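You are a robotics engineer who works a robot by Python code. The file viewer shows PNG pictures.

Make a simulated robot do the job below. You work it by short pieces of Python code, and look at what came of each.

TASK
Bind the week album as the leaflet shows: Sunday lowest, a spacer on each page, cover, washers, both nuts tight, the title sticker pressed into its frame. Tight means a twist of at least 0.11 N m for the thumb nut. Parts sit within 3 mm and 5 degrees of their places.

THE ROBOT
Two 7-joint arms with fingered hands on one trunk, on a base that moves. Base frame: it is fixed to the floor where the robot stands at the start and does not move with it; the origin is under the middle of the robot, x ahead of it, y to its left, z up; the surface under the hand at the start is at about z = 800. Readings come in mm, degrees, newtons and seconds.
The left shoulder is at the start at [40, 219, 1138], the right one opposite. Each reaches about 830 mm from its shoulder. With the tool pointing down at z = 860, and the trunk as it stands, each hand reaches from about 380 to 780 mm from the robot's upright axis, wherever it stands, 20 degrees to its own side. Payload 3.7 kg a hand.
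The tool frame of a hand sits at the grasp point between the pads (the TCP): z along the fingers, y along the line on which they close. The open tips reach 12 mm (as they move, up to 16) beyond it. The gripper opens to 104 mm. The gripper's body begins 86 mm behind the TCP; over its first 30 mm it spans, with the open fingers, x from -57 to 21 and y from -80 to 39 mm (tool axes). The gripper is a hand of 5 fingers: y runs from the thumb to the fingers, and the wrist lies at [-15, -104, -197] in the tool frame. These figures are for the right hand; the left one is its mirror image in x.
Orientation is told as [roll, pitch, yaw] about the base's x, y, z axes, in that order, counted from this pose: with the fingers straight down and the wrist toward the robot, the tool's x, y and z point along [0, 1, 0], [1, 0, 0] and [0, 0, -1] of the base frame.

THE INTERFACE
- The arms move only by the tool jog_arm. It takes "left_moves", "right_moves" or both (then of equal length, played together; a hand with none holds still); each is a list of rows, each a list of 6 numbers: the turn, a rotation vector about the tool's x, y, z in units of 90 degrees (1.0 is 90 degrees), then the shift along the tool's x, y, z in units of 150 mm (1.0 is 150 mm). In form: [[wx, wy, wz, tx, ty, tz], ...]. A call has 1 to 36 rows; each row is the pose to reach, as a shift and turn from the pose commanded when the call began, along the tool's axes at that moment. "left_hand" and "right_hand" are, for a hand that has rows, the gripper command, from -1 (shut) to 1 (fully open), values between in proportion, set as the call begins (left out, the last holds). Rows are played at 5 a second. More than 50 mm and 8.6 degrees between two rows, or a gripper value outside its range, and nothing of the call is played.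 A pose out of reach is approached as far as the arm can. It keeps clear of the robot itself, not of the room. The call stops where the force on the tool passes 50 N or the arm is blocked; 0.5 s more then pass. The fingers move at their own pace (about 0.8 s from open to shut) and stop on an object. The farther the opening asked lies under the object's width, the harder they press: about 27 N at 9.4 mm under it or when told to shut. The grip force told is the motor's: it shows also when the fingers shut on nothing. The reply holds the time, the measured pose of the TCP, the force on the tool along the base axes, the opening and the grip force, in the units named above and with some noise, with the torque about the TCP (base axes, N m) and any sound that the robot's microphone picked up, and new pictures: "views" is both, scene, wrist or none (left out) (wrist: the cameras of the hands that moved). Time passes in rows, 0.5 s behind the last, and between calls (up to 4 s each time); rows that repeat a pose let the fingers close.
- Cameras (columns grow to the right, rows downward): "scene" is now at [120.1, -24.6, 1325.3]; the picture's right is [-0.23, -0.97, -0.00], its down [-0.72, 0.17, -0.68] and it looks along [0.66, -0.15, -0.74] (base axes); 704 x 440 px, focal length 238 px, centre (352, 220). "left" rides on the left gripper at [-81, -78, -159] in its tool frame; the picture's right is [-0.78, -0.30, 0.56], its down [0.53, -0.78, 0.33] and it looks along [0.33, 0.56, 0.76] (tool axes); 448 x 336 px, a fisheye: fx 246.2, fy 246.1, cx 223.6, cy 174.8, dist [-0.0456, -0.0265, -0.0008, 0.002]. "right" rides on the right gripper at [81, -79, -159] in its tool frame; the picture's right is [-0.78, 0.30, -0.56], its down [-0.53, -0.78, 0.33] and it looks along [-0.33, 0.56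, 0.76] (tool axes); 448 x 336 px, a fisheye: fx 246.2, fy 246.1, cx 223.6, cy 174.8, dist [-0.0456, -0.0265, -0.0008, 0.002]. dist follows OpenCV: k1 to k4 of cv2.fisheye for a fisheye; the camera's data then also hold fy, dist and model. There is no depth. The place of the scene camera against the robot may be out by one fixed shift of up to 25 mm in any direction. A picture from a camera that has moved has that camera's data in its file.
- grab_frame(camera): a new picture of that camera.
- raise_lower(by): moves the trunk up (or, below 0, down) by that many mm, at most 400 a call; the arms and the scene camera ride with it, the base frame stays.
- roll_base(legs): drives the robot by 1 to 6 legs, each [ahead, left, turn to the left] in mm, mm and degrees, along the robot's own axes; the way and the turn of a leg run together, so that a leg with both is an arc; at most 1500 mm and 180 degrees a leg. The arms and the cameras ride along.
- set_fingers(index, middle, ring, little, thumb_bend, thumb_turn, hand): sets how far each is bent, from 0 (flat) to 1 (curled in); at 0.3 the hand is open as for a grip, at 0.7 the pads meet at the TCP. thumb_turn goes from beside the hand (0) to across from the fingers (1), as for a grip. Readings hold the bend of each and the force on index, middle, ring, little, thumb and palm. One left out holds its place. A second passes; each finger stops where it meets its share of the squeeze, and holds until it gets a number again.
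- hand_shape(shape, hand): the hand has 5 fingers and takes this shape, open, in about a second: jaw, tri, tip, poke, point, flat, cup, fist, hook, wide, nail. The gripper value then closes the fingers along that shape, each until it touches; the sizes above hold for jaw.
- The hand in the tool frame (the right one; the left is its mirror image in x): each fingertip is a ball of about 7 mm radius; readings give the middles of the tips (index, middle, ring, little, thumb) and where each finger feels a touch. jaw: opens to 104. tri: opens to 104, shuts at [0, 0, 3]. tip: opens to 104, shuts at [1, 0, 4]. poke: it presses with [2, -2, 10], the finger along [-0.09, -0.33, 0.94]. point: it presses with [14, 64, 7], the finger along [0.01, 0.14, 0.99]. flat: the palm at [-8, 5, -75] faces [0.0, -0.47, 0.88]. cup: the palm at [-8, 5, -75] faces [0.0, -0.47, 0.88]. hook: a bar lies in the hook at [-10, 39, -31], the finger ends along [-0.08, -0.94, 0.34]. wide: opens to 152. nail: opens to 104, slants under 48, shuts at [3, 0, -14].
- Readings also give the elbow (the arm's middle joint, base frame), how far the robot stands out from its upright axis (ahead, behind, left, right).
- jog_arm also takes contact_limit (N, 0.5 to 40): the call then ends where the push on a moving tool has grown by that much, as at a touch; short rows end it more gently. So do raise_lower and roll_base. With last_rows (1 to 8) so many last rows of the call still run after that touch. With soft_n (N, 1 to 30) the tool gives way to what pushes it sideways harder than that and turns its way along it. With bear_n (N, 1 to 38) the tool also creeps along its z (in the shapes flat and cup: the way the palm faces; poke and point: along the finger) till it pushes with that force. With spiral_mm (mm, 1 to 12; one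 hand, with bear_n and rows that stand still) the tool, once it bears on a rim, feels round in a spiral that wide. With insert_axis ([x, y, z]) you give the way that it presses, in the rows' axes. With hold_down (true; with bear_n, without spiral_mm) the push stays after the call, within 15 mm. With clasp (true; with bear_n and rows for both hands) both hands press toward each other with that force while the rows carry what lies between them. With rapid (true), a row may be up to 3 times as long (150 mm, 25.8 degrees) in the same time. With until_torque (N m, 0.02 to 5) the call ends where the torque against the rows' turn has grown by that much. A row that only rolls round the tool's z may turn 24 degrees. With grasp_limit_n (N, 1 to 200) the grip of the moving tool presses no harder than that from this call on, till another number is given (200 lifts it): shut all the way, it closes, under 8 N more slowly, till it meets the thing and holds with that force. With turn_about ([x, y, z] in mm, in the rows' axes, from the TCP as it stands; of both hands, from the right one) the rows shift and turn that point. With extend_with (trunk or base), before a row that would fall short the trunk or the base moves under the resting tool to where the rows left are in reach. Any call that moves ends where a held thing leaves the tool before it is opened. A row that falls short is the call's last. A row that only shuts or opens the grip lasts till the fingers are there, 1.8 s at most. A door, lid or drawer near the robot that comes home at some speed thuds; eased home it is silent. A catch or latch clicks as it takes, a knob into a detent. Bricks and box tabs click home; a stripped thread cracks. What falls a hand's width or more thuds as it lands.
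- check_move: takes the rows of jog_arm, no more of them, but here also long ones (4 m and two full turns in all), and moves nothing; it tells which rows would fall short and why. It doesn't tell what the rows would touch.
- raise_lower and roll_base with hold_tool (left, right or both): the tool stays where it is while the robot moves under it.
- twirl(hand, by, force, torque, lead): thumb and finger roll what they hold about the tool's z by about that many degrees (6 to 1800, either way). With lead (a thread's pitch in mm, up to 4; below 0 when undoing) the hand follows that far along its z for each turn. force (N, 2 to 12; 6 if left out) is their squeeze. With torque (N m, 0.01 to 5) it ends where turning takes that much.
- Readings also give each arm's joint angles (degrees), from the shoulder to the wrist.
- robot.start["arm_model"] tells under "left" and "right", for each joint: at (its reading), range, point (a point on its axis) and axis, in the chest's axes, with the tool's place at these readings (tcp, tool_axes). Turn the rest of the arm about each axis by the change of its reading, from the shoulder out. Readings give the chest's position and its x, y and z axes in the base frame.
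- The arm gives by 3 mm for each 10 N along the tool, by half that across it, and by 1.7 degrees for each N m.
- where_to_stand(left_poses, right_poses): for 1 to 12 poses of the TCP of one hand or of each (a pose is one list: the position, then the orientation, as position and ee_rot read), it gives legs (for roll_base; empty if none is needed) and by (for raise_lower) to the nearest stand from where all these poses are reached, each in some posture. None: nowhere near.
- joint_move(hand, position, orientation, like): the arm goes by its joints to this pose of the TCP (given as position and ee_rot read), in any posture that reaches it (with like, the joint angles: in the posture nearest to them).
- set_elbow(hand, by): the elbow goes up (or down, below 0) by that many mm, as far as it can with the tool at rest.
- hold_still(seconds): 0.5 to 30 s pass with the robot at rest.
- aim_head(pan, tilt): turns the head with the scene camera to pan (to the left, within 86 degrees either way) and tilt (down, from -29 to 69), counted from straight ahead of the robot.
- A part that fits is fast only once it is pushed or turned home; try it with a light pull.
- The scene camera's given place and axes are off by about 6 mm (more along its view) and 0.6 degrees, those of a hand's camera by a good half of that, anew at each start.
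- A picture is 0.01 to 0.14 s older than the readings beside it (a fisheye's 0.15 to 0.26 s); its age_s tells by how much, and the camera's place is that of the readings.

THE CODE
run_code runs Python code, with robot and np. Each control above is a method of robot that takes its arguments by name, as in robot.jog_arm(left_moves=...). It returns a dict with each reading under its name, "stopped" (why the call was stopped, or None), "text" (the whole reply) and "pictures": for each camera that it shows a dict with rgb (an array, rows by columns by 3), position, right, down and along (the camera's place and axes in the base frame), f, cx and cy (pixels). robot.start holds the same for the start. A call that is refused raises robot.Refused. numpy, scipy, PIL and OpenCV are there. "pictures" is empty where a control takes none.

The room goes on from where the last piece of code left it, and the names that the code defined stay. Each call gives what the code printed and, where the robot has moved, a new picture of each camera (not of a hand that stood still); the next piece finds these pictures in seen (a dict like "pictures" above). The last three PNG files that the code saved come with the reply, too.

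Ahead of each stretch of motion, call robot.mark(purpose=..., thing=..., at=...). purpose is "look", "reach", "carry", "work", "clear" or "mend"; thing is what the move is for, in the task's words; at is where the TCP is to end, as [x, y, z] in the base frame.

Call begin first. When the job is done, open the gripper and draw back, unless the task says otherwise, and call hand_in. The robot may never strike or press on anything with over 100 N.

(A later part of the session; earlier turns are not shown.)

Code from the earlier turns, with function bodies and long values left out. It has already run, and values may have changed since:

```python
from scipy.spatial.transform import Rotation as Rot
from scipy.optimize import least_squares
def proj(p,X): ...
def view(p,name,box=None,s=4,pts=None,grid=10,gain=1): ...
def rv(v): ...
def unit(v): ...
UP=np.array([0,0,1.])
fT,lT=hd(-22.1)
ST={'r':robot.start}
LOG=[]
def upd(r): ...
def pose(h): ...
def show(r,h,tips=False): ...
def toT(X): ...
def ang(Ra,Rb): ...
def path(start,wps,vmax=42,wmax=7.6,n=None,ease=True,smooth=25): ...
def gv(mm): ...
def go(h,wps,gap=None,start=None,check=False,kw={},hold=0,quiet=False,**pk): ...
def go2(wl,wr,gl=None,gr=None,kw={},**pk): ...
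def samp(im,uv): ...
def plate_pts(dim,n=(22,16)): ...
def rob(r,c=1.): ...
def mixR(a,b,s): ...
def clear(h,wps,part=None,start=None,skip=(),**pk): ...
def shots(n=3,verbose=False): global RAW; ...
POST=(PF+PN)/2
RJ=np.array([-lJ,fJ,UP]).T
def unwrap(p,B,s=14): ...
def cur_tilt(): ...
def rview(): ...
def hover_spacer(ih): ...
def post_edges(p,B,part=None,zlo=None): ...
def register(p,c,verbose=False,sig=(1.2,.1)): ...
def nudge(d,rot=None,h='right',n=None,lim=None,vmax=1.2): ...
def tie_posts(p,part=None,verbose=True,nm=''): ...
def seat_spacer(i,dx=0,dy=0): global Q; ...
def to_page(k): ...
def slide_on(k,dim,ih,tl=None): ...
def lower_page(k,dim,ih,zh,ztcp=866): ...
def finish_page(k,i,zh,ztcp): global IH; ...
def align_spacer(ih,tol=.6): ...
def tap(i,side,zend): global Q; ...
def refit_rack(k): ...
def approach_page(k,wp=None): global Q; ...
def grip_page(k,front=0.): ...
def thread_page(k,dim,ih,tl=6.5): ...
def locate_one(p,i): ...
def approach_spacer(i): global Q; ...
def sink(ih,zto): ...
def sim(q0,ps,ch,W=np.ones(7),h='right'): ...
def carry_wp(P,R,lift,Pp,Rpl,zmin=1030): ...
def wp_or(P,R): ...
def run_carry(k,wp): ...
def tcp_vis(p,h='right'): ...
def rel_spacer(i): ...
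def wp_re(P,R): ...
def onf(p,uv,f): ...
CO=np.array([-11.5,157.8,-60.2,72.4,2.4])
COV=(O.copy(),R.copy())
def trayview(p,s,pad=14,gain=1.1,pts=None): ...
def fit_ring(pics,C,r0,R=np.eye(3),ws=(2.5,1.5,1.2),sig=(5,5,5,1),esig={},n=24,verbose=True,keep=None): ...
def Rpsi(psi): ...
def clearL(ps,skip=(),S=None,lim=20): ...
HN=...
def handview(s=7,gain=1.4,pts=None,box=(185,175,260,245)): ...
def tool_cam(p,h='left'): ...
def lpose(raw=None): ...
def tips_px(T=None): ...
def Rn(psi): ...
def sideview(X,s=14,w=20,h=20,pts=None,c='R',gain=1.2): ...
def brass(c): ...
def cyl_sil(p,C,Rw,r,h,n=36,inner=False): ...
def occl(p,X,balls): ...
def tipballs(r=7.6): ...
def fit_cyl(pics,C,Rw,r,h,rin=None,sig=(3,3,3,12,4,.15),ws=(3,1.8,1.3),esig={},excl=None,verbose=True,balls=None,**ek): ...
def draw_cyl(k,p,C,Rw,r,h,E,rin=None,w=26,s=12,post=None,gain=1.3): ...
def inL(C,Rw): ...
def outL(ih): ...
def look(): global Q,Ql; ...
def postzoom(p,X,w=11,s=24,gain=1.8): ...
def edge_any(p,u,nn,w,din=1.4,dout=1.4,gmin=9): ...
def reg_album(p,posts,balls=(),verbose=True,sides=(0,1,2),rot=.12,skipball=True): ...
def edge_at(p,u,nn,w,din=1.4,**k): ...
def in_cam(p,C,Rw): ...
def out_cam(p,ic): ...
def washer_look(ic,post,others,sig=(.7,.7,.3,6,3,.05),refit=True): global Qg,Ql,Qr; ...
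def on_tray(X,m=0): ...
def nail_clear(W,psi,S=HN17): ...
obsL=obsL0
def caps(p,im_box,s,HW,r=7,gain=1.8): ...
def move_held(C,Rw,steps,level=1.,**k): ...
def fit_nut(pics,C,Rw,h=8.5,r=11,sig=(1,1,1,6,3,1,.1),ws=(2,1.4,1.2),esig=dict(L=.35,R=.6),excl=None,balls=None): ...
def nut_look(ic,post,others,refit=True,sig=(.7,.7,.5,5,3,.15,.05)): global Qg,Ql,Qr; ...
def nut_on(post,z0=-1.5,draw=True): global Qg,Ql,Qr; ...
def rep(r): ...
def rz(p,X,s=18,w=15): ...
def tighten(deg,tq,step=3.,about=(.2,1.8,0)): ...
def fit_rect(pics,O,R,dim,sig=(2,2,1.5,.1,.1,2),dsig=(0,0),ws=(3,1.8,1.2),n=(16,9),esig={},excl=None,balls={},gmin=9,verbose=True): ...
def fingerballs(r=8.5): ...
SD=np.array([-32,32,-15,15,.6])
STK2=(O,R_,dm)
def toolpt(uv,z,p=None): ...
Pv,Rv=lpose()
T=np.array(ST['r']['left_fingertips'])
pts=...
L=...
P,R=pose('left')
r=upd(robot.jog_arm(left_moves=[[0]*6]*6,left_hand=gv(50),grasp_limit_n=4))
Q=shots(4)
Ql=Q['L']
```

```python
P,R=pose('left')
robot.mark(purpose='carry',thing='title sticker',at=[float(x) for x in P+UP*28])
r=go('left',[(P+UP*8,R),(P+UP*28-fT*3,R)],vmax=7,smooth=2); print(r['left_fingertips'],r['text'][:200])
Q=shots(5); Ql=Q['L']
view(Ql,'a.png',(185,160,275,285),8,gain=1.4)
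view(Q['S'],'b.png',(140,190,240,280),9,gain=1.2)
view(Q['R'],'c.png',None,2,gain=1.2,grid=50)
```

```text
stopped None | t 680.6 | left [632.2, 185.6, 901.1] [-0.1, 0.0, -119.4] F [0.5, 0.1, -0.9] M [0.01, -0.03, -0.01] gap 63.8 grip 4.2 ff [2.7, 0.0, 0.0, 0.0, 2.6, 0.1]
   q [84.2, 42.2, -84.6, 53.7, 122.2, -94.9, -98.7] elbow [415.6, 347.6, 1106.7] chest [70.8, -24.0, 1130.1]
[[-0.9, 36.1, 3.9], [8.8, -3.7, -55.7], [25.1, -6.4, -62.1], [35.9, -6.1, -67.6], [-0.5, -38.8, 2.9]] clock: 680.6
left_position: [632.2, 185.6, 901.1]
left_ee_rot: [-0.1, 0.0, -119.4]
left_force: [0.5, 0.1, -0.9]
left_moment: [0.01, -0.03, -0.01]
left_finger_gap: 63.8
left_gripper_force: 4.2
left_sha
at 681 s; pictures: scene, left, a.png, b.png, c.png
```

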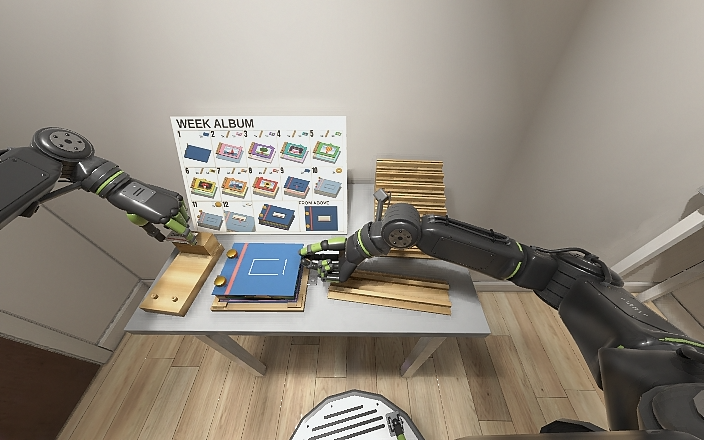

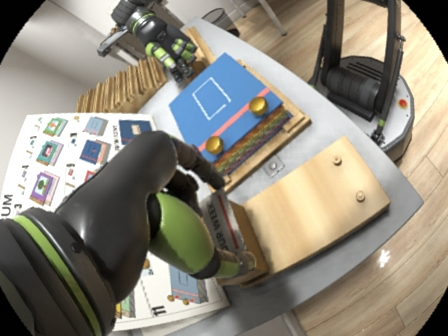

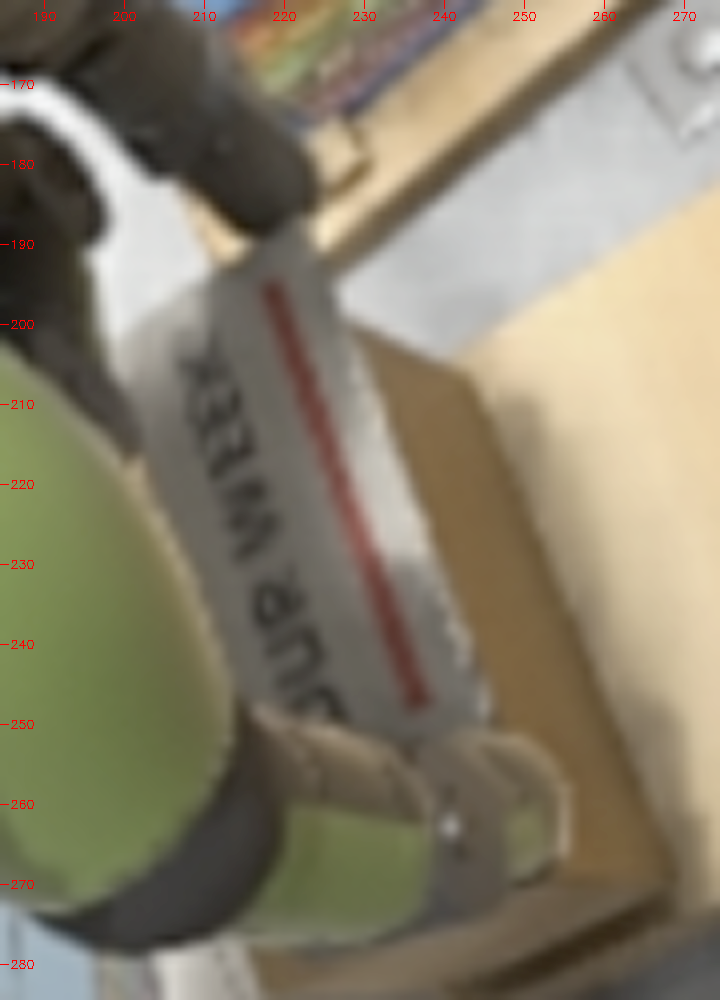

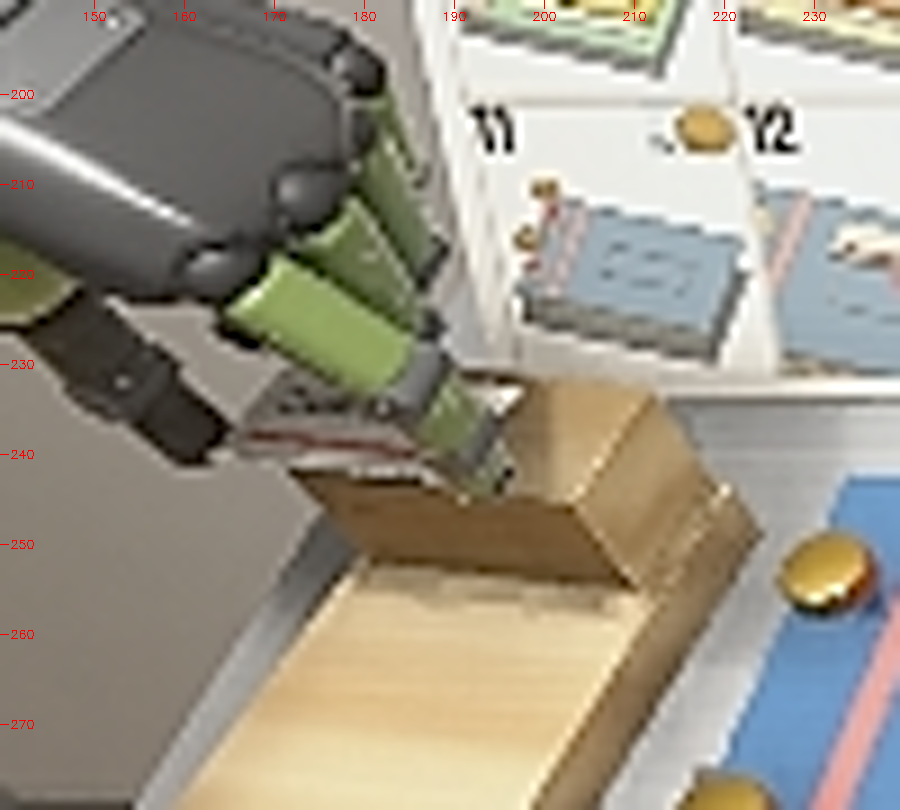

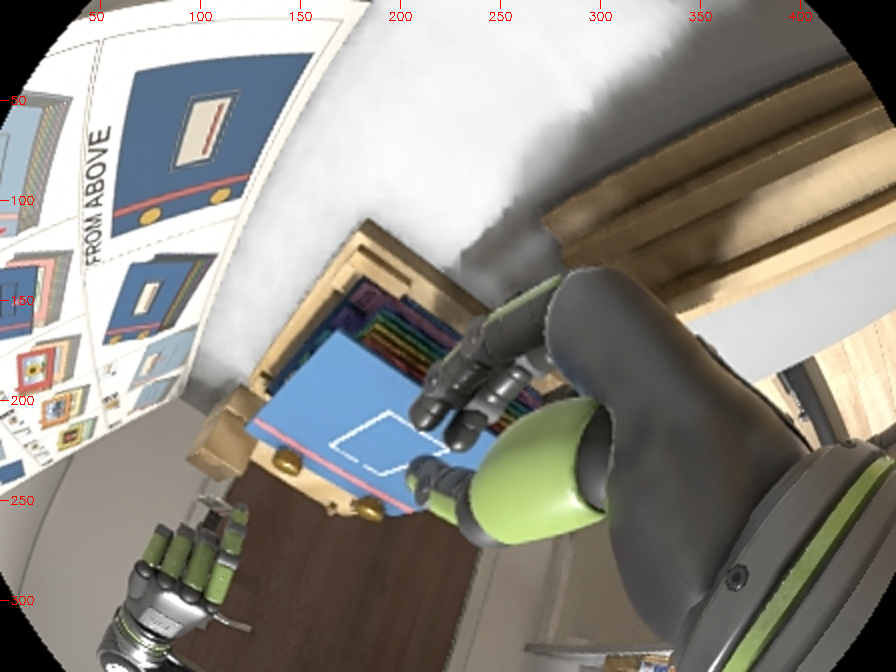

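```python
Pv,Rv=lpose()
print(CO, toT(COV[0]), RJ.T@(COV[0]-POST), np.degrees(np.arctan2((RJ.T@COV[1])[1,0],(RJ.T@COV[1])[0,0])))
for k,uv in dict(NR=(222.3,186.3),nearmid=(240.3,232),nearL=(246.5,250),FR=(198.3,202)).items(): print(k,toolpt(uv,3.4))
# in-hand guess: sticker axes x=right(tool +y), y=far(tool +x), z=up(tool -z)
Rs_t=np.array([[0,1,0],[1,0,0],[0,0,-1.]]).T
O0=Pv+Rv@np.array([11.3,-1.2,3.2]); R0s=Rv@Rs_t
O_,R_,dm,E=fit_rect(dict(L=Ql),O0,R0s,SD,sig=(2,2,.7,1,.5,2),dsig=(0,.01),ws=(2.5,1.5,1.2),balls=dict(L=fingerballs()))
print(Rv.T@(O_-Pv), Rot.from_matrix(R0s.T@R_).as_rotvec(degrees=True))
A=plate_pts(dm,(16,9))[0]
view(Ql,'a.png',(185,160,275,285),8,gain=1.4,pts=proj(Ql,A@R_.T+O_))
view(Q['S'],'b.png',(150,215,210,255),14,gain=1.2,pts=proj(Q['S'],A[::2]@R_.T+O_))
view(Q['R'],'c.png',(85,235,135,270),16,gain=1.2,pts=proj(Q['R'],A[::3]@R_.T+O_))
```

```text
[-11.5 157.8 -60.2  72.4   2.4] [471.22 297.1  853.22] [-0.08 -0.   -6.78] -0.12914769255561176
NR [-3.67 29.34  3.4 ]
nearmid [ -4.67 -16.12   3.4 ]
nearL [ -4.29 -31.79   3.4 ]
FR [24.63 29.66  3.4 ]
{'L': (24, 0.19)} [-32.   32.  -15.   15.    0.6]
[10.66 -2.4   3.36] [ 0.1  -0.    0.41]
at 681 s; pictures: a.png, b.png, c.png
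```

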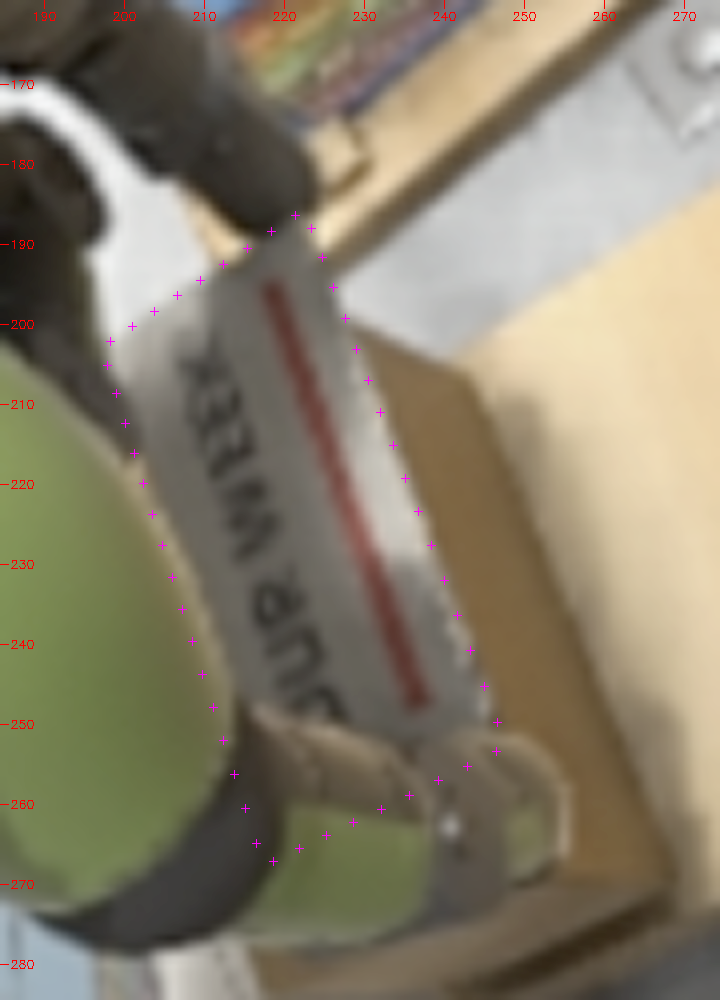

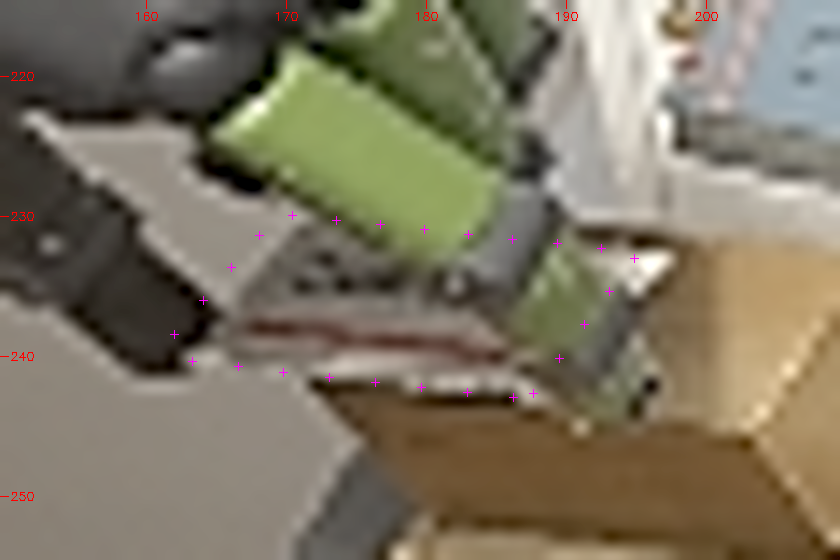

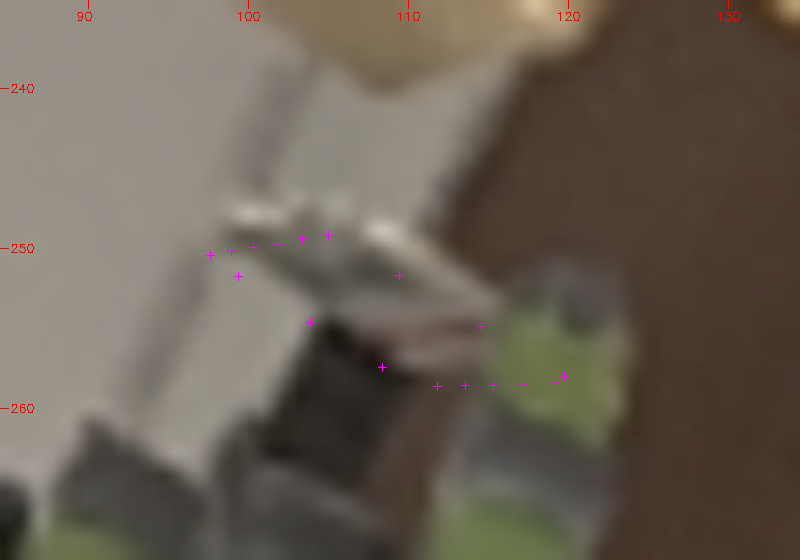

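```python
SIC=in_cam(Ql,O_,R_); STOOL=(Rv.T@(O_-Pv),Rv.T@R_)
ZC=COV[0][2]
def ridge(p,u,nn,w):
    im=p['rgb'].astype(np.float32); ts=np.arange(-w-1.5,w+1.51,.25); c=samp(im,u+ts[:,None]*nn)[:,0]
    base=np.median(np.r_[c[:3],c[-3:]]); j=int((c*(np.abs(ts)<=w)).argmax())
    if c[j]-base<25: return None
    k=np.abs(ts-ts[j])<=1.5; wgt=np.clip(c[k]-base-.25*(c[j]-base),0,None); return u+nn*(wgt@ts[k]/wgt.sum())
def frame_pts(dm,n=(14,7)):
    a,b=dm; out=[]
    for x in np.linspace(-a+4,a-4,n[0]): out+=[([x,-b,0],[0,-1,0]),([x,b,0],[0,1,0])]
    for y in np.linspace(-b+4,b-4,n[1]): out+=[([-a,y,0],[-1,0,0]),([a,y,0],[1,0,0])]
    return np.array([o[0] for o in out],float),np.array([o[1] for o in out],float)
def fit_frame(p,O,R,dm=(37.4,19.5),sig=(3,3,.01,2),dsig=(.01,.01),ws=(3.5,2,1.3),balls=(),excl=None):
    v=np.zeros(6); sg=np.r_[sig,dsig]
    get=lambda v:(O+R@(v[:3]*sg[:3]),R@rv([0,0,v[3]*sg[3]]),np.array(dm)+v[4:]*sg[4:])
    for w in ws:
        O1,R1,d1=get(v); A,N=frame_pts(d1); X=A@R1.T+O1; E=[]
        for i in range(len(A)):
            u=proj(p,X[i])[0]; t=unit(proj(p,X[i]+R1@np.cross([0,0,1],N[i]))[0]-u); nn=np.array([t[1],-t[0]])
            if not(6<u[0]<p['rgb'].shape[1]-7 and 6<u[1]<p['rgb'].shape[0]-7) or occl(p,X[i],balls) or (excl and excl(A[i],u)): continue
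            e=ridge(p,u,nn,w)
            if e is not None: E.append((i,e,nn))
        def er(v):
            O1,R1,d1=get(v); A,_=frame_pts(d1); return ((proj(p,A[[e[0] for e in E]]@R1.T+O1)-np.array([e[1] for e in E]))*np.array([e[2] for e in E])).sum(1)
        v=least_squares(lambda v:np.r_[rob(er(v)/.3,1.3),v],v).x
    O1,R1,d1=get(v); print('frame',RJ.T@(O1-POST),'rot',round(np.degrees(np.arctan2((RJ.T@R1)[1,0],(RJ.T@R1)[0,0])),2),d1,len(E),er(v).std().round(2))
    return O1,R1,d1,E
F0=POST+RJ@np.array([88.2,5.2,0]); F0[2]=ZC
Qg=reg_album(Ql,[],balls=fingerballs())
for nm,p in (('Lreg',Qg),('L',Ql),('R',Q['R']),('S',Q['S'])):
    print(nm,end=' '); res=fit_frame(p,F0,RJ,dsig=(.7,.7))
    if nm=='Lreg': FRM=res; view(p,'a.png',(160,35,285,160),7,pts=np.r_[np.array([e[1] for e in res[3]]),proj(p,plate_pts(CO,(10,8))[0]@COV[1].T+COV[0])])
    if nm=='S': view(p,'b.png',(200,232,320,312),8,pts=np.r_[np.array([e[1] for e in res[3]])[::2],proj(p,plate_pts(CO,(10,8))[0]@COV[1].T+COV[0])])
    if nm=='R': view(p,'c.png',(115,130,260,270),6,pts=np.r_[np.array([e[1] for e in res[3]])[::2],proj(p,plate_pts(CO,(10,8))[0]@COV[1].T+COV[0])])
```

```text
reg: cam shift [-0.23  1.08  0.6 ] rot [-0.07 -0.05 -0.09] cover [ 0.01 -0.04 -0.16] 51 0.31 0 []
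Lreg frame [87.55  5.37 -6.78] rot -0.91 [37.53 19.27] 41 0.1
L frame [86.94  3.52 -6.78] rot -1.03 [37.42 19.21] 41 0.1
R frame [87.76  3.74 -6.78] rot -0.91 [37.19 19.28] 37 0.26
S frame [88.62  4.31 -6.78] rot 0.01 [37.25 19.35] 37 0.11
at 681 s; pictures: a.png, c.png, b.png
```

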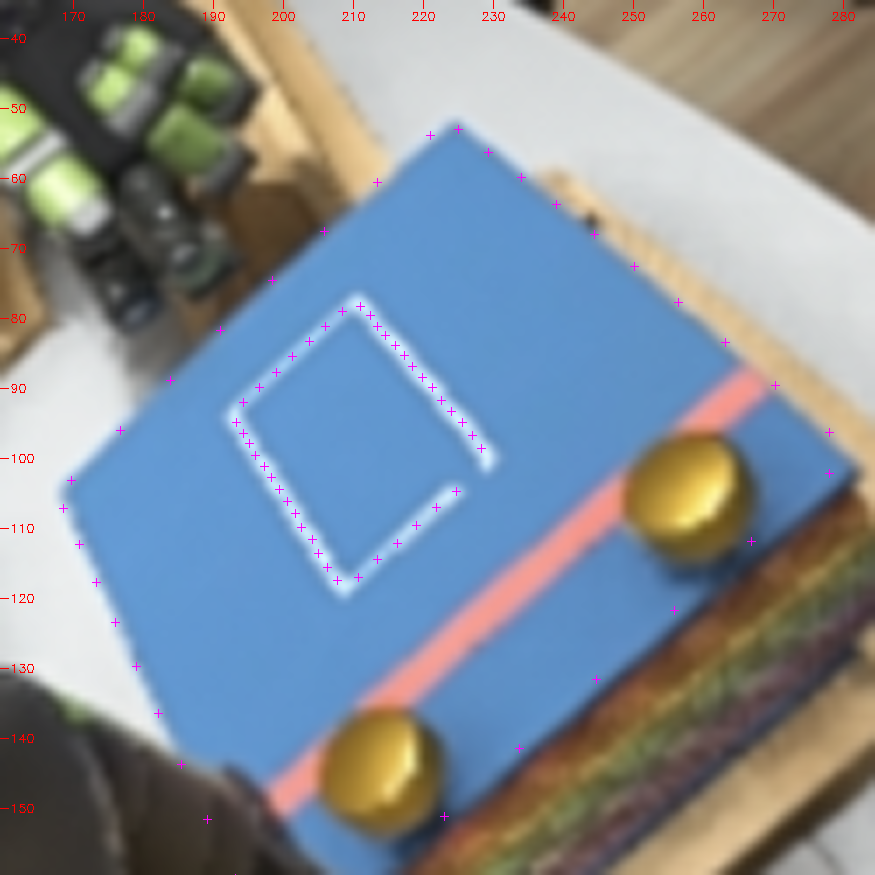

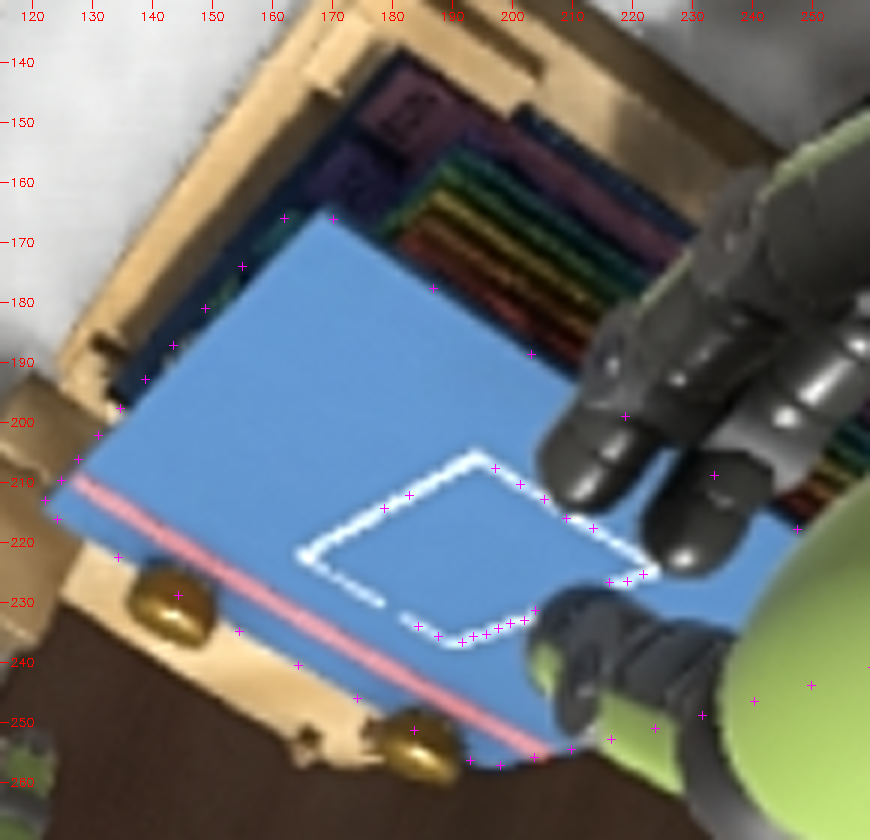

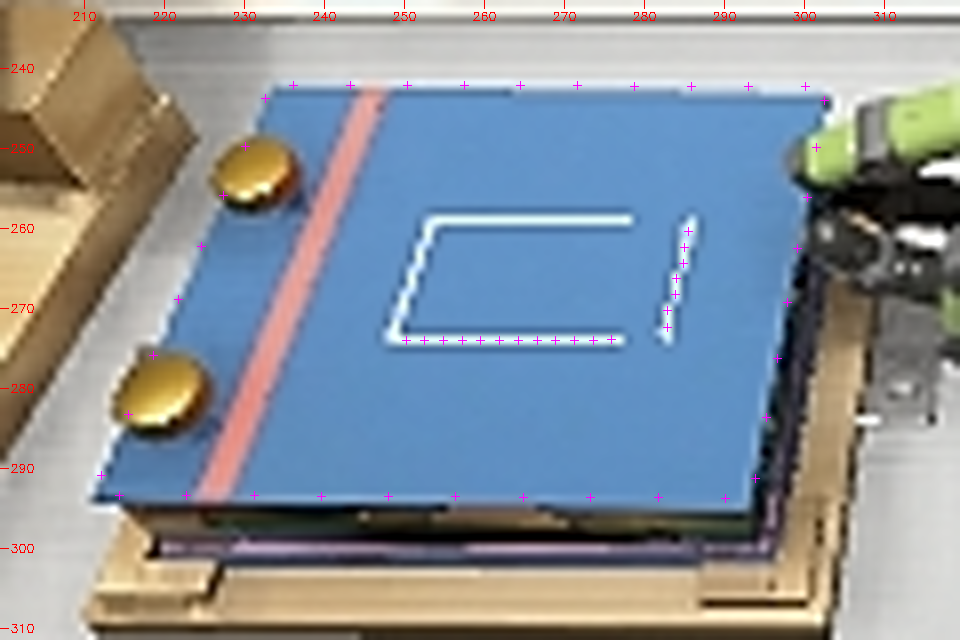

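```python
FO=POST+RJ@np.array([87.5,4.6,0]); FO[2]=ZC; FR_=RJ@rv([0,0,-.9])
print(rv([0,0,90]).round(2))
TILT=15
def tool_for(FO,FR_,h=0.,tilt=TILT,st=None):
    st=st or STOOL
    Rs=FR_@rv([-tilt,0,0]); far=FO+FR_@np.array([0,14.8,0])+UP*(h+1.6)
    Cs=far-Rs@np.array([0,15,0]); Rt=Rs@st[1].T
    return Cs-Rt@st[0],Rt
Pl,Rl=pose('left'); Pv,Rv=lpose(); off=Pl-Pv; print('reading - cam pose',off,ang(Rl,Rv))
Pt,Rt=tool_for(FO,FR_); Ph,_=tool_for(FO,FR_,14)
print(toT(Pt),toT(Ph),toT(Pl))
T=np.array(ST['r']['left_fingertips']); print('ball bottoms',[(Pt+Rt@T[i])[2]-7-ZC for i in (0,4)])
mid=(Pl*.35+Ph*.65); mid[2]=905
wl=[(mid,mixR(Rl,Rt,.75)),(Ph,Rt)]
ps=path((Pl,Rl),wl,vmax=34)
print(len(ps),clearL(ps+[(Pt,Rt)],lim=60))
go('left',wl+[(Pt,Rt)],check=True,vmax=34)
Pr,Rr=pose('right')
for d in ([85,70,10],[70,40,40],[80,30,50],[90,50,60]):
    Pn=Pr-lT*d[0]+UP*d[1]-fT*d[2]; q=dict(Q['R']); q['position']=q['position']+Pn-Pr
    print(d,proj(q,np.array([FO+FR_@np.array([x,y,0]) for x,y in((-37,-19),(37,-19),(37,19),(-37,19))])).round(0).tolist(), clear('right',[(Pr-lT*35+UP*12,Rr),(Pn,Rr)]))
```

```text
[[ 0. -1.  0.]
 [ 1.  0.  0.]
 [ 0.  0.  1.]]
reading - cam pose [ 2.42 -0.84 -0.37] 0.18315746239917172
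[467.76 207.29 864.73] [467.76 207.29 878.73] [515.92 409.81 901.1 ]
ball bottoms [np.float64(1.038823333202913), np.float64(1.7658046518780566)]
8 {'block': (42.3, 0, 0), 'sticker': (37.6, 0, 0), 'PF': (47.8, 5, 22), 'album': (18.3, 8, 0), 'PN': (49.9, 8, 22), 'jig': (50.8, 8, 0)}
9 every row is in reach
left fingertips at the last pose, as now bent (base frame): [[495.0, -18.0, 861.0], [534.0, 10.0, 915.0], [550.0, 5.0, 918.0], [562.0, 0.0, 921.0], [525.0, 51.0, 862.0]]
5 rows; clearance (mm,row,point): {'sprack': (20.0, 0, 6)}
[85, 70, 10] [[175.0, 207.0], [197.0, 193.0], [175.0, 178.0], [156.0, 195.0]] None
4 rows; clearance (mm,row,point): {'sprack': (21.1, 0, 6)}
[70, 40, 40] [[156.0, 210.0], [176.0, 195.0], [152.0, 179.0], [136.0, 197.0]] None
5 rows; clearance (mm,row,point): {'sprack': (19.7, 0, 6)}
[80, 30, 50] [[146.0, 213.0], [164.0, 199.0], [140.0, 183.0], [126.0, 200.0]] None
5 rows; clearance (mm,row,point): {'sprack': (20.6, 0, 6)}
[90, 50, 60] [[144.0, 202.0], [161.0, 186.0], [138.0, 171.0], [125.0, 189.0]] None
at 681 s; pictures: scene
```

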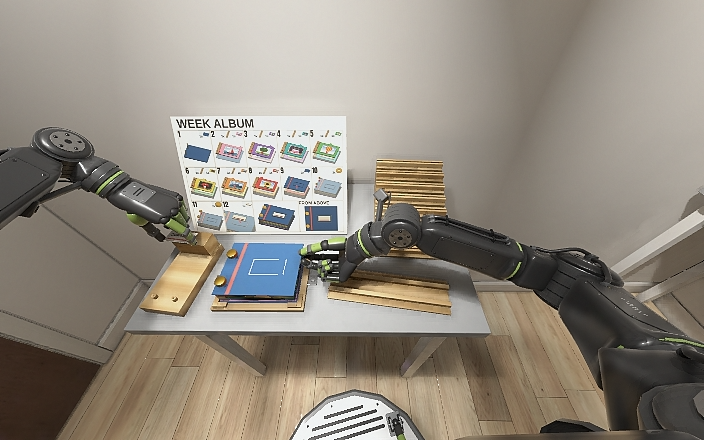

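```python
ob=obsL(); print({k:(toT(v[0]).round(0).tolist(),np.round(v[2],0).tolist()) for k,v in ob.items()})
print(clearL(ps+[(Pt,Rt)],lim=150))
print(toT(HN[:,:3]@Rt.T+Pt).max(0) if False else np.array([toT(x) for x in HN[:,:3]@Rt.T+Pt]).max(0))
```

```text
{'wall': ([910.0, 0.0, 1000.0], [50, 2000, 1000]), 'jig': ([477.0, 225.0, 810.0], [78, 97, 11]), 'leaflet': ([687.0, 241.0, 938.0], [205, 152, 3]), 'block': ([546.0, 402.0, 845.0], [23.0, 41.0, 22.0]), 'sticker': ([529.0, 406.0, 870.0], [16, 33, 1]), 'album': ([478.0, 224.0, 835.0], [85.0, 67.0, 18.0]), 'PF': ([506.0, 297.0, 857.0], [3, 3, 5]), 'PN': ([436.0, 297.0, 857.0], [3, 3, 5])}
{'jig': (50.8, 8, 0), 'leaflet': (107.1, 0, 14), 'block': (42.3, 0, 0), 'sticker': (37.6, 0, 0), 'album': (18.3, 8, 0), 'PF': (47.8, 5, 22), 'PN': (49.9, 8, 22)}
[ 534.66  310.93 1050.83]
at 681 s; pictures: none, as the robot has not moved
```

```python
offr=Rt@(Rl.T@off)
wl=[(mid,mixR(Rl,Rt,.75)),(Ph+offr,Rt)]
wr=[(Pr-lT*40+UP*15,Rr),(Pr-lT*85+UP*70-fT*10,Rr)]
robot.mark(purpose='carry',thing='title sticker',at=[float(x) for x in Ph+offr])
r=go2(wl,wr,vmax=30)
Q=shots(5); Ql=Q['L']
view(Ql,'a.png',(165,150,305,290),6,gain=1.3)
view(Q['R'],'b.png',(120,140,240,260),7,gain=1.2)
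view(Q['S'],'c.png',(200,212,320,312),8)
```

```text
stopped None | t 683.6 | left [512.6, 12.6, 878.1] [-14.6, 0.0, -112.6] F [-0.5, 0.4, -0.1] M [0.0, 0.0, -0.01] gap 63.6 grip 4.1 ff [3.0, 0.0, 0.0, 0.0, 2.9, 0.0]
   q [82.7, 35.2, -90.4, 82.0, 123.8, -76.8, -59.1] elbow [428.5, 312.1, 1099.3] chest [69.8, -25.9, 1131.2]
stopped None | t 683.6 | right [458.8, -142.5, 951.7] [9.1, 86.1, -102.8] F [-0.7, -0.2, 0.3] M [0.01, -0.01, 0.0] gap 9.6 grip 0.0 ff [0.0, 0.0, 0.0, 0.0, 0.1, 0.0]
   q [45.0, 57.5, -50.4, 127.1, 86.5, -55.8, 159.6] elbow [177.7, -523.4, 1013.8] chest [69.8, -25.9, 1131.2]
   tips [[9.4, 10.7, 4.1], [-8.0, 9.8, 3.3], [-25.4, -7.1, -55.3], [-37.1, -9.0, -61.9], [0.4, -11.6, 3.2]] bend [0.67, 0.68, 0.95, 0.96, 0.66, 1.0]
at 684 s; pictures: scene, right, left, a.png, b.png, c.png
```

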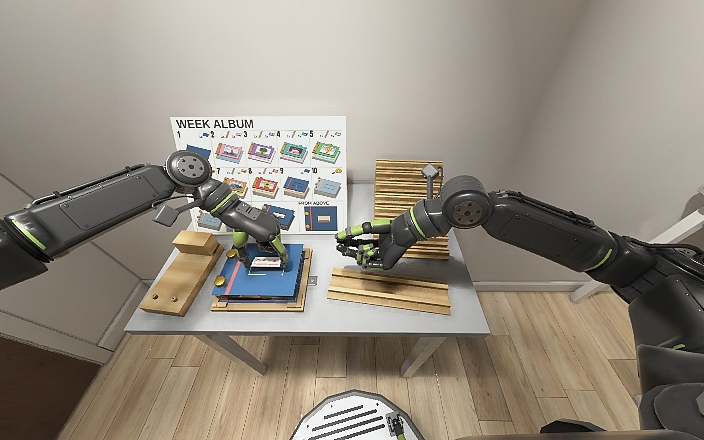

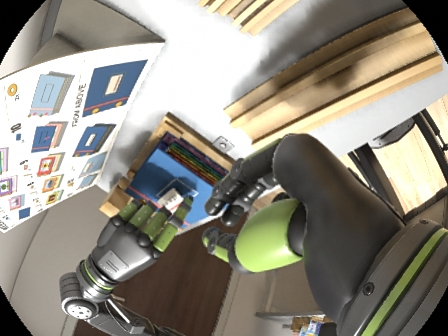

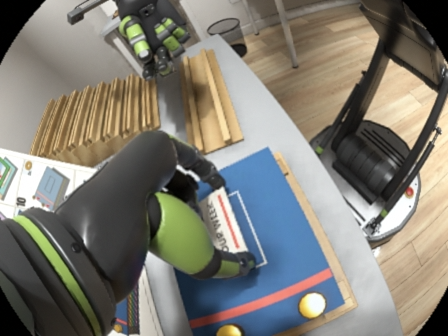

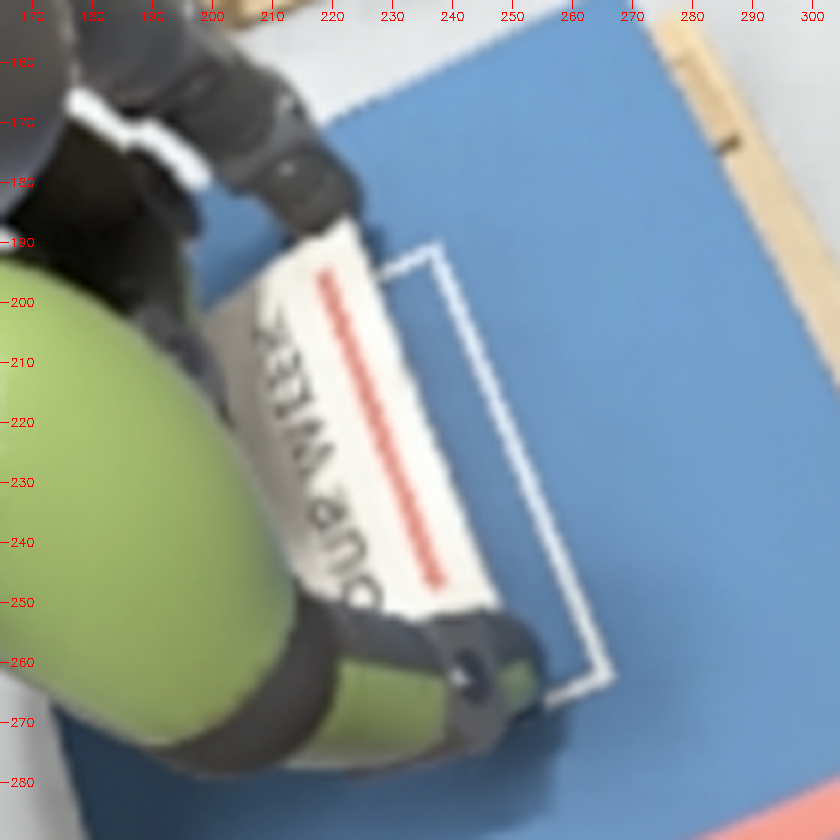

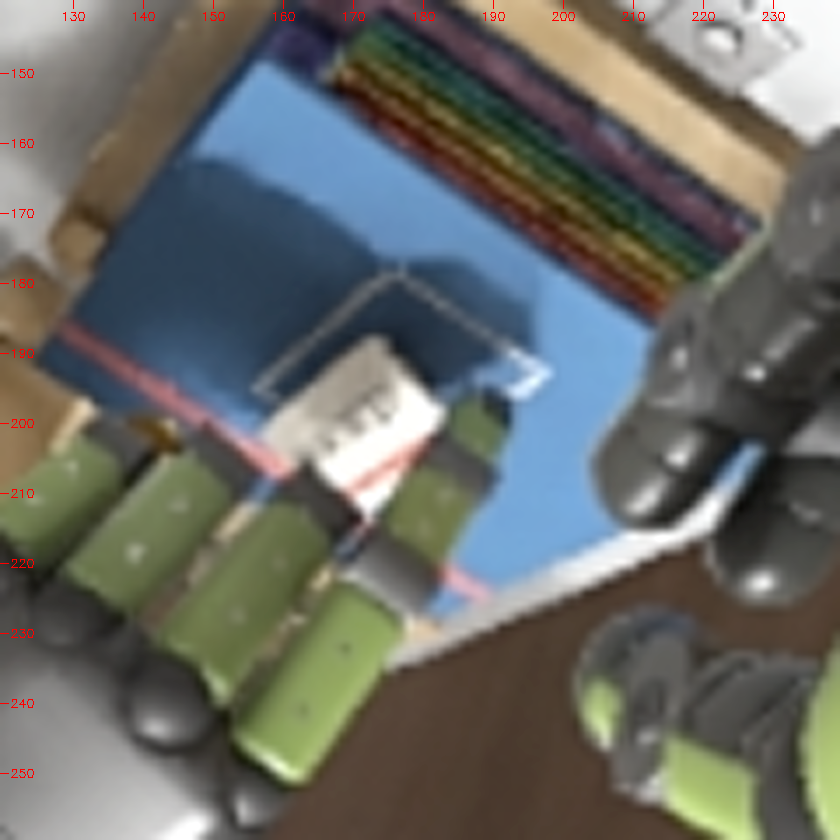

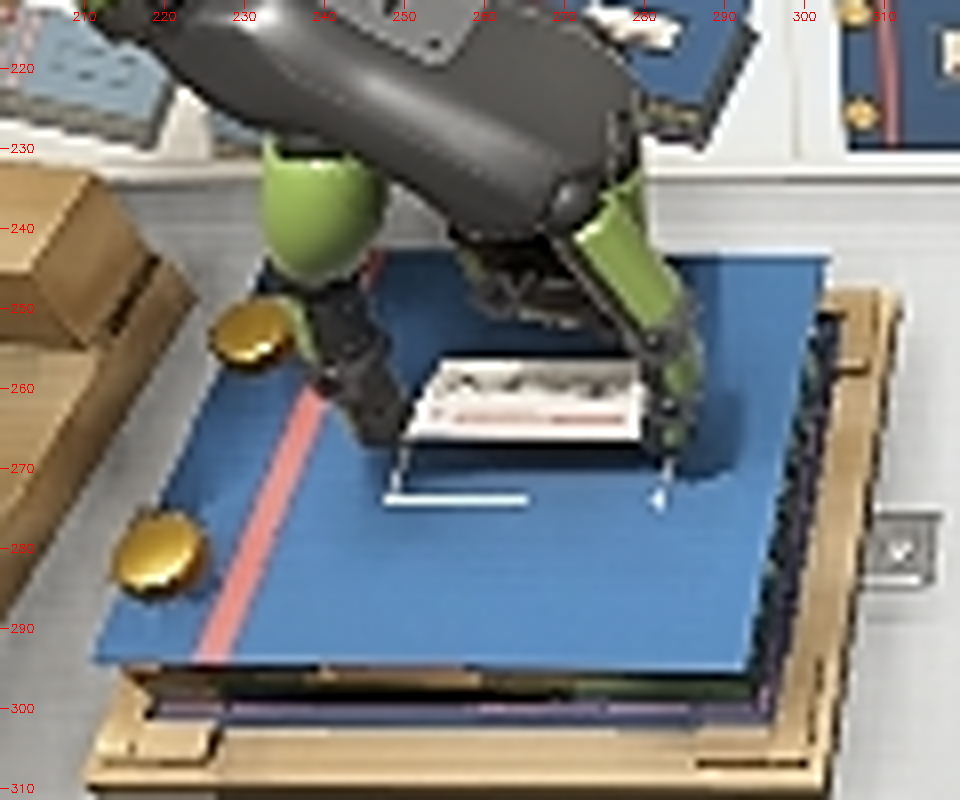

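```python
def head(R): M=RJ.T@R; return np.degrees(np.arctan2(M[1,0],M[0,0]))
Rc=RJ@rv([0,0,-.8]); Oc=COV[0]+RJ@np.array([0,0.,0])
COV=(Oc,Rc)
Qg=reg_album(Ql,[],balls=fingerballs(),sides=(0,1,2,3))
Os,Rs=out_cam(Qg,SIC)
Os2,Rs2,dm,E=fit_rect(dict(L=Qg),Os,Rs,SD,sig=(1.5,1.5,.5,1,.5,1.5),dsig=(0,.3),ws=(2,1.4,1.2),balls=dict(L=fingerballs()))
def behind(p,X,O,R,dm,m=3):
    d=X-p['position']; t=((O-p['position'])@R[:,2])/(d@R[:,2]); a=R.T@(p['position']+t*d-O); return abs(a[0])<dm[1]+m and abs(a[1])<dm[3]+m
exL=lambda a,u:behind(Qg,FO+FR_@a,Os2,Rs2,SD) or a[1]>0
Of,Rf,df,Ef=fit_frame(Qg,FO,FR_,dm=(37.45,19.25),dsig=(.3,.01),balls=fingerballs(10),excl=exL)
print('L: sticker in frame',Rf.T@(Os2-Of),Rf.T@(Os-Of),Rot.from_matrix(Rf.T@Rs2).as_rotvec(degrees=True))
view(Qg,'a.png',(160,130,380,336),4,pts=np.r_[np.array([e[1] for e in Ef]),proj(Qg,plate_pts(dm,(10,6))[0]@Rs2.T+Os2),proj(Qg,plate_pts(CO,(16,12))[0]@COV[1].T+COV[0])])
# other two cameras: register each on the frame, overlay the sticker
def on_frame(p,excl=None):
    O1,R1,d1,E1=fit_frame(p,FO,FR_,dm=(37.45,19.25),sig=(3,3,.01,.3),excl=excl); return O1,R1,E1
rel=(Rf.T@(Os2-Of),Rf.T@Rs2)
OR,RR,ER=on_frame(Q['R'],lambda a,u:u[1]>195.5); OS,RS,ES=on_frame(Q['S'],lambda a,u:a[1]>-10)
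view(Q['R'],'b.png',(145,170,205,220),14,pts=np.r_[np.array([e[1] for e in ER]),proj(Q['R'],(plate_pts(dm,(8,5))[0]@rel[1].T+rel[0])@RR.T+OR)])
view(Q['S'],'c.png',(238,248,295,282),15,pts=np.r_[np.array([e[1] for e in ES]),proj(Q['S'],(plate_pts(dm,(8,5))[0]@rel[1].T+rel[0])@RS.T+OS)])
```

```text
reg: cam shift [ 2.55  1.86 -0.25] rot [ 0.04 -0.06  0.  ] cover [-0.1  -0.07 -0.04] 34 0.15 0 []
{'L': (22, 0.18)} [-32.   32.  -15.   15.    0.6]
frame [88.65  4.57 -6.78] rot -0.89 [37.33 19.25] 16 0.06
L: sticker in frame [ 2.18  1.87 21.43] [ 2.    1.88 21.42] [-14.73   0.08   0.28]
frame [87.96  4.21 -6.78] rot -0.9 [37.45 19.25] 22 0.17
frame [88.41  4.37 -6.78] rot -0.87 [37.45 19.25] 11 0.16
at 684 s; pictures: a.png, b.png, c.png
```

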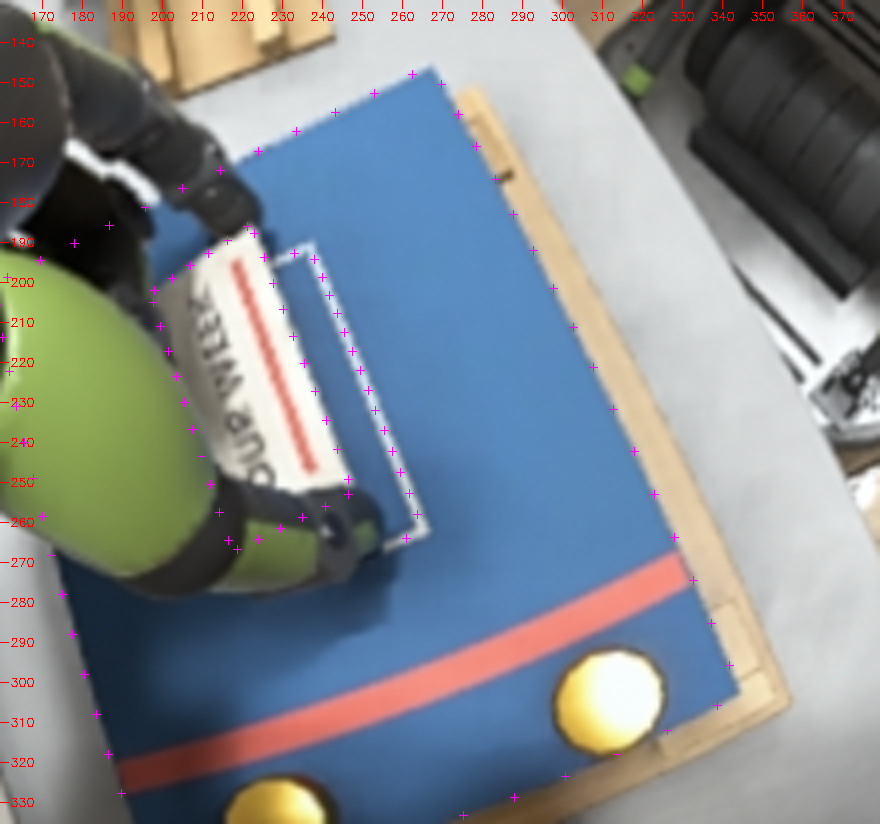

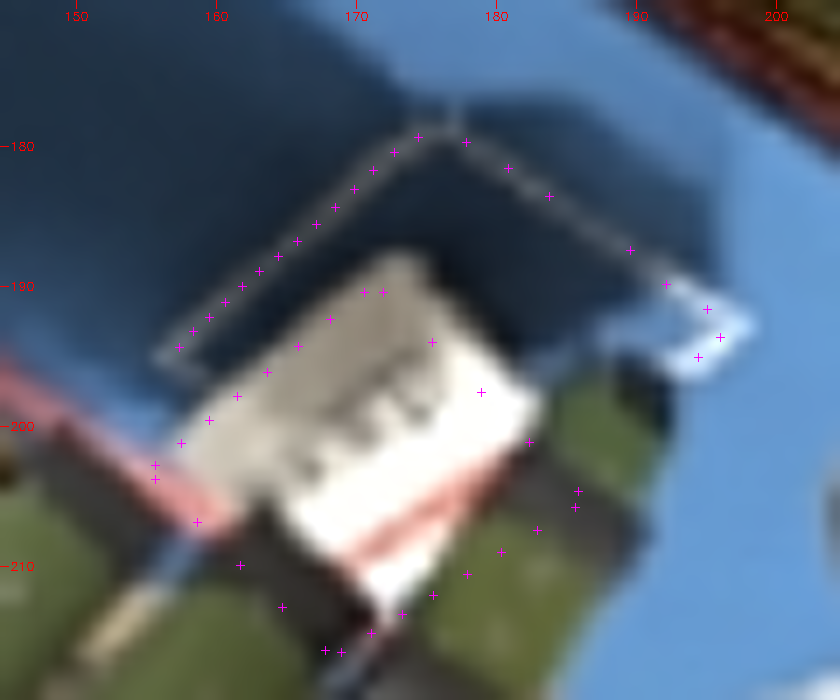

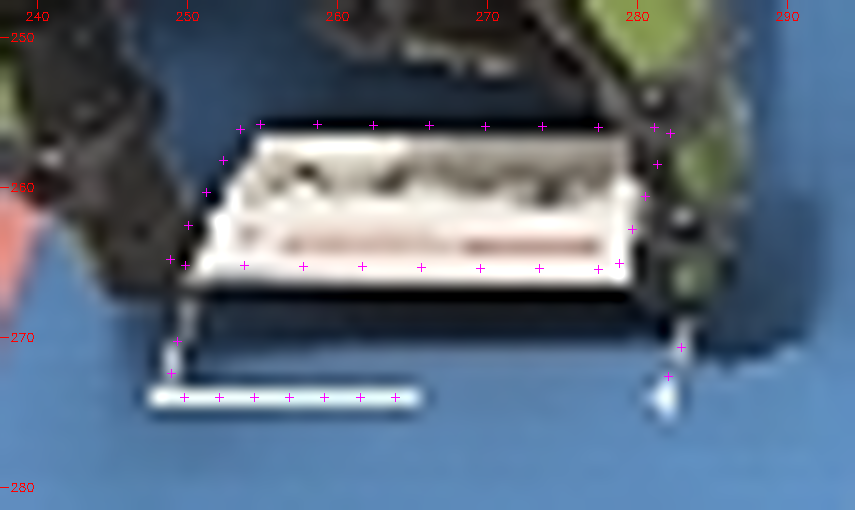

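```python
def shiftcam(p,O1,R1):
    """camera moved so that the frame fitted at (O1,R1) lies at (FO,FR_)"""
    q=dict(p); D=FR_@R1.T; q['position']=FO+D@(p['position']-O1)
    for k in('right','down','along'): q[k]=D@p[k]
    return q
QF=dict(L=shiftcam(Qg,Of,Rf),R=shiftcam(Q['R'],OR,RR),S=shiftcam(Q['S'],OS,RS))
O0=FO+FR_@np.array([3.3,2.3,18.7]); R0s=FR_@rel[1]
def ex(k,u,I):
    if k=='R': return not((u[1]<197.5 and u[0]>161))
    if k=='S': return u[0]>278.5
    return False
O3,R3,dm,E=fit_rect(QF,O0,R0s,SD,sig=(3,3,3,1,.5,1),dsig=(0,.01),ws=(2,1.4,1.2),balls=dict(L=fingerballs()),excl=ex)
print(FR_.T@(O3-FO),Rot.from_matrix(FR_.T@R3).as_rotvec(degrees=True))
X=plate_pts(dm,(10,6))[0]@R3.T+O3
view(QF['L'],'a.png',(185,170,275,275),7,pts=proj(QF['L'],X))
view(QF['R'],'b.png',(145,170,205,220),14,pts=proj(QF['R'],X))
view(QF['S'],'c.png',(238,248,295,282),15,pts=proj(QF['S'],X))
print('planned centre height',(Ph+Rt@STOOL[0])[2]-ZC, 'reading',(pose('left')[0]+pose('left')[1]@STOOL[0])[2]-ZC, 'cam',(lpose()[0]+lpose()[1]@STOOL[0])[2]-ZC)
```

```text
{'L': (22, 0.14), 'R': (17, 0.09), 'S': (37, 0.12)} [-32.   32.  -15.   15.    0.6]
[ 3.88  2.34 18.43] [-14.82  -0.17   0.08]
planned centre height 19.4822856765378 reading 18.94247369299319 cam 19.465338481073445
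at 684 s; pictures: a.png, b.png, c.png
```

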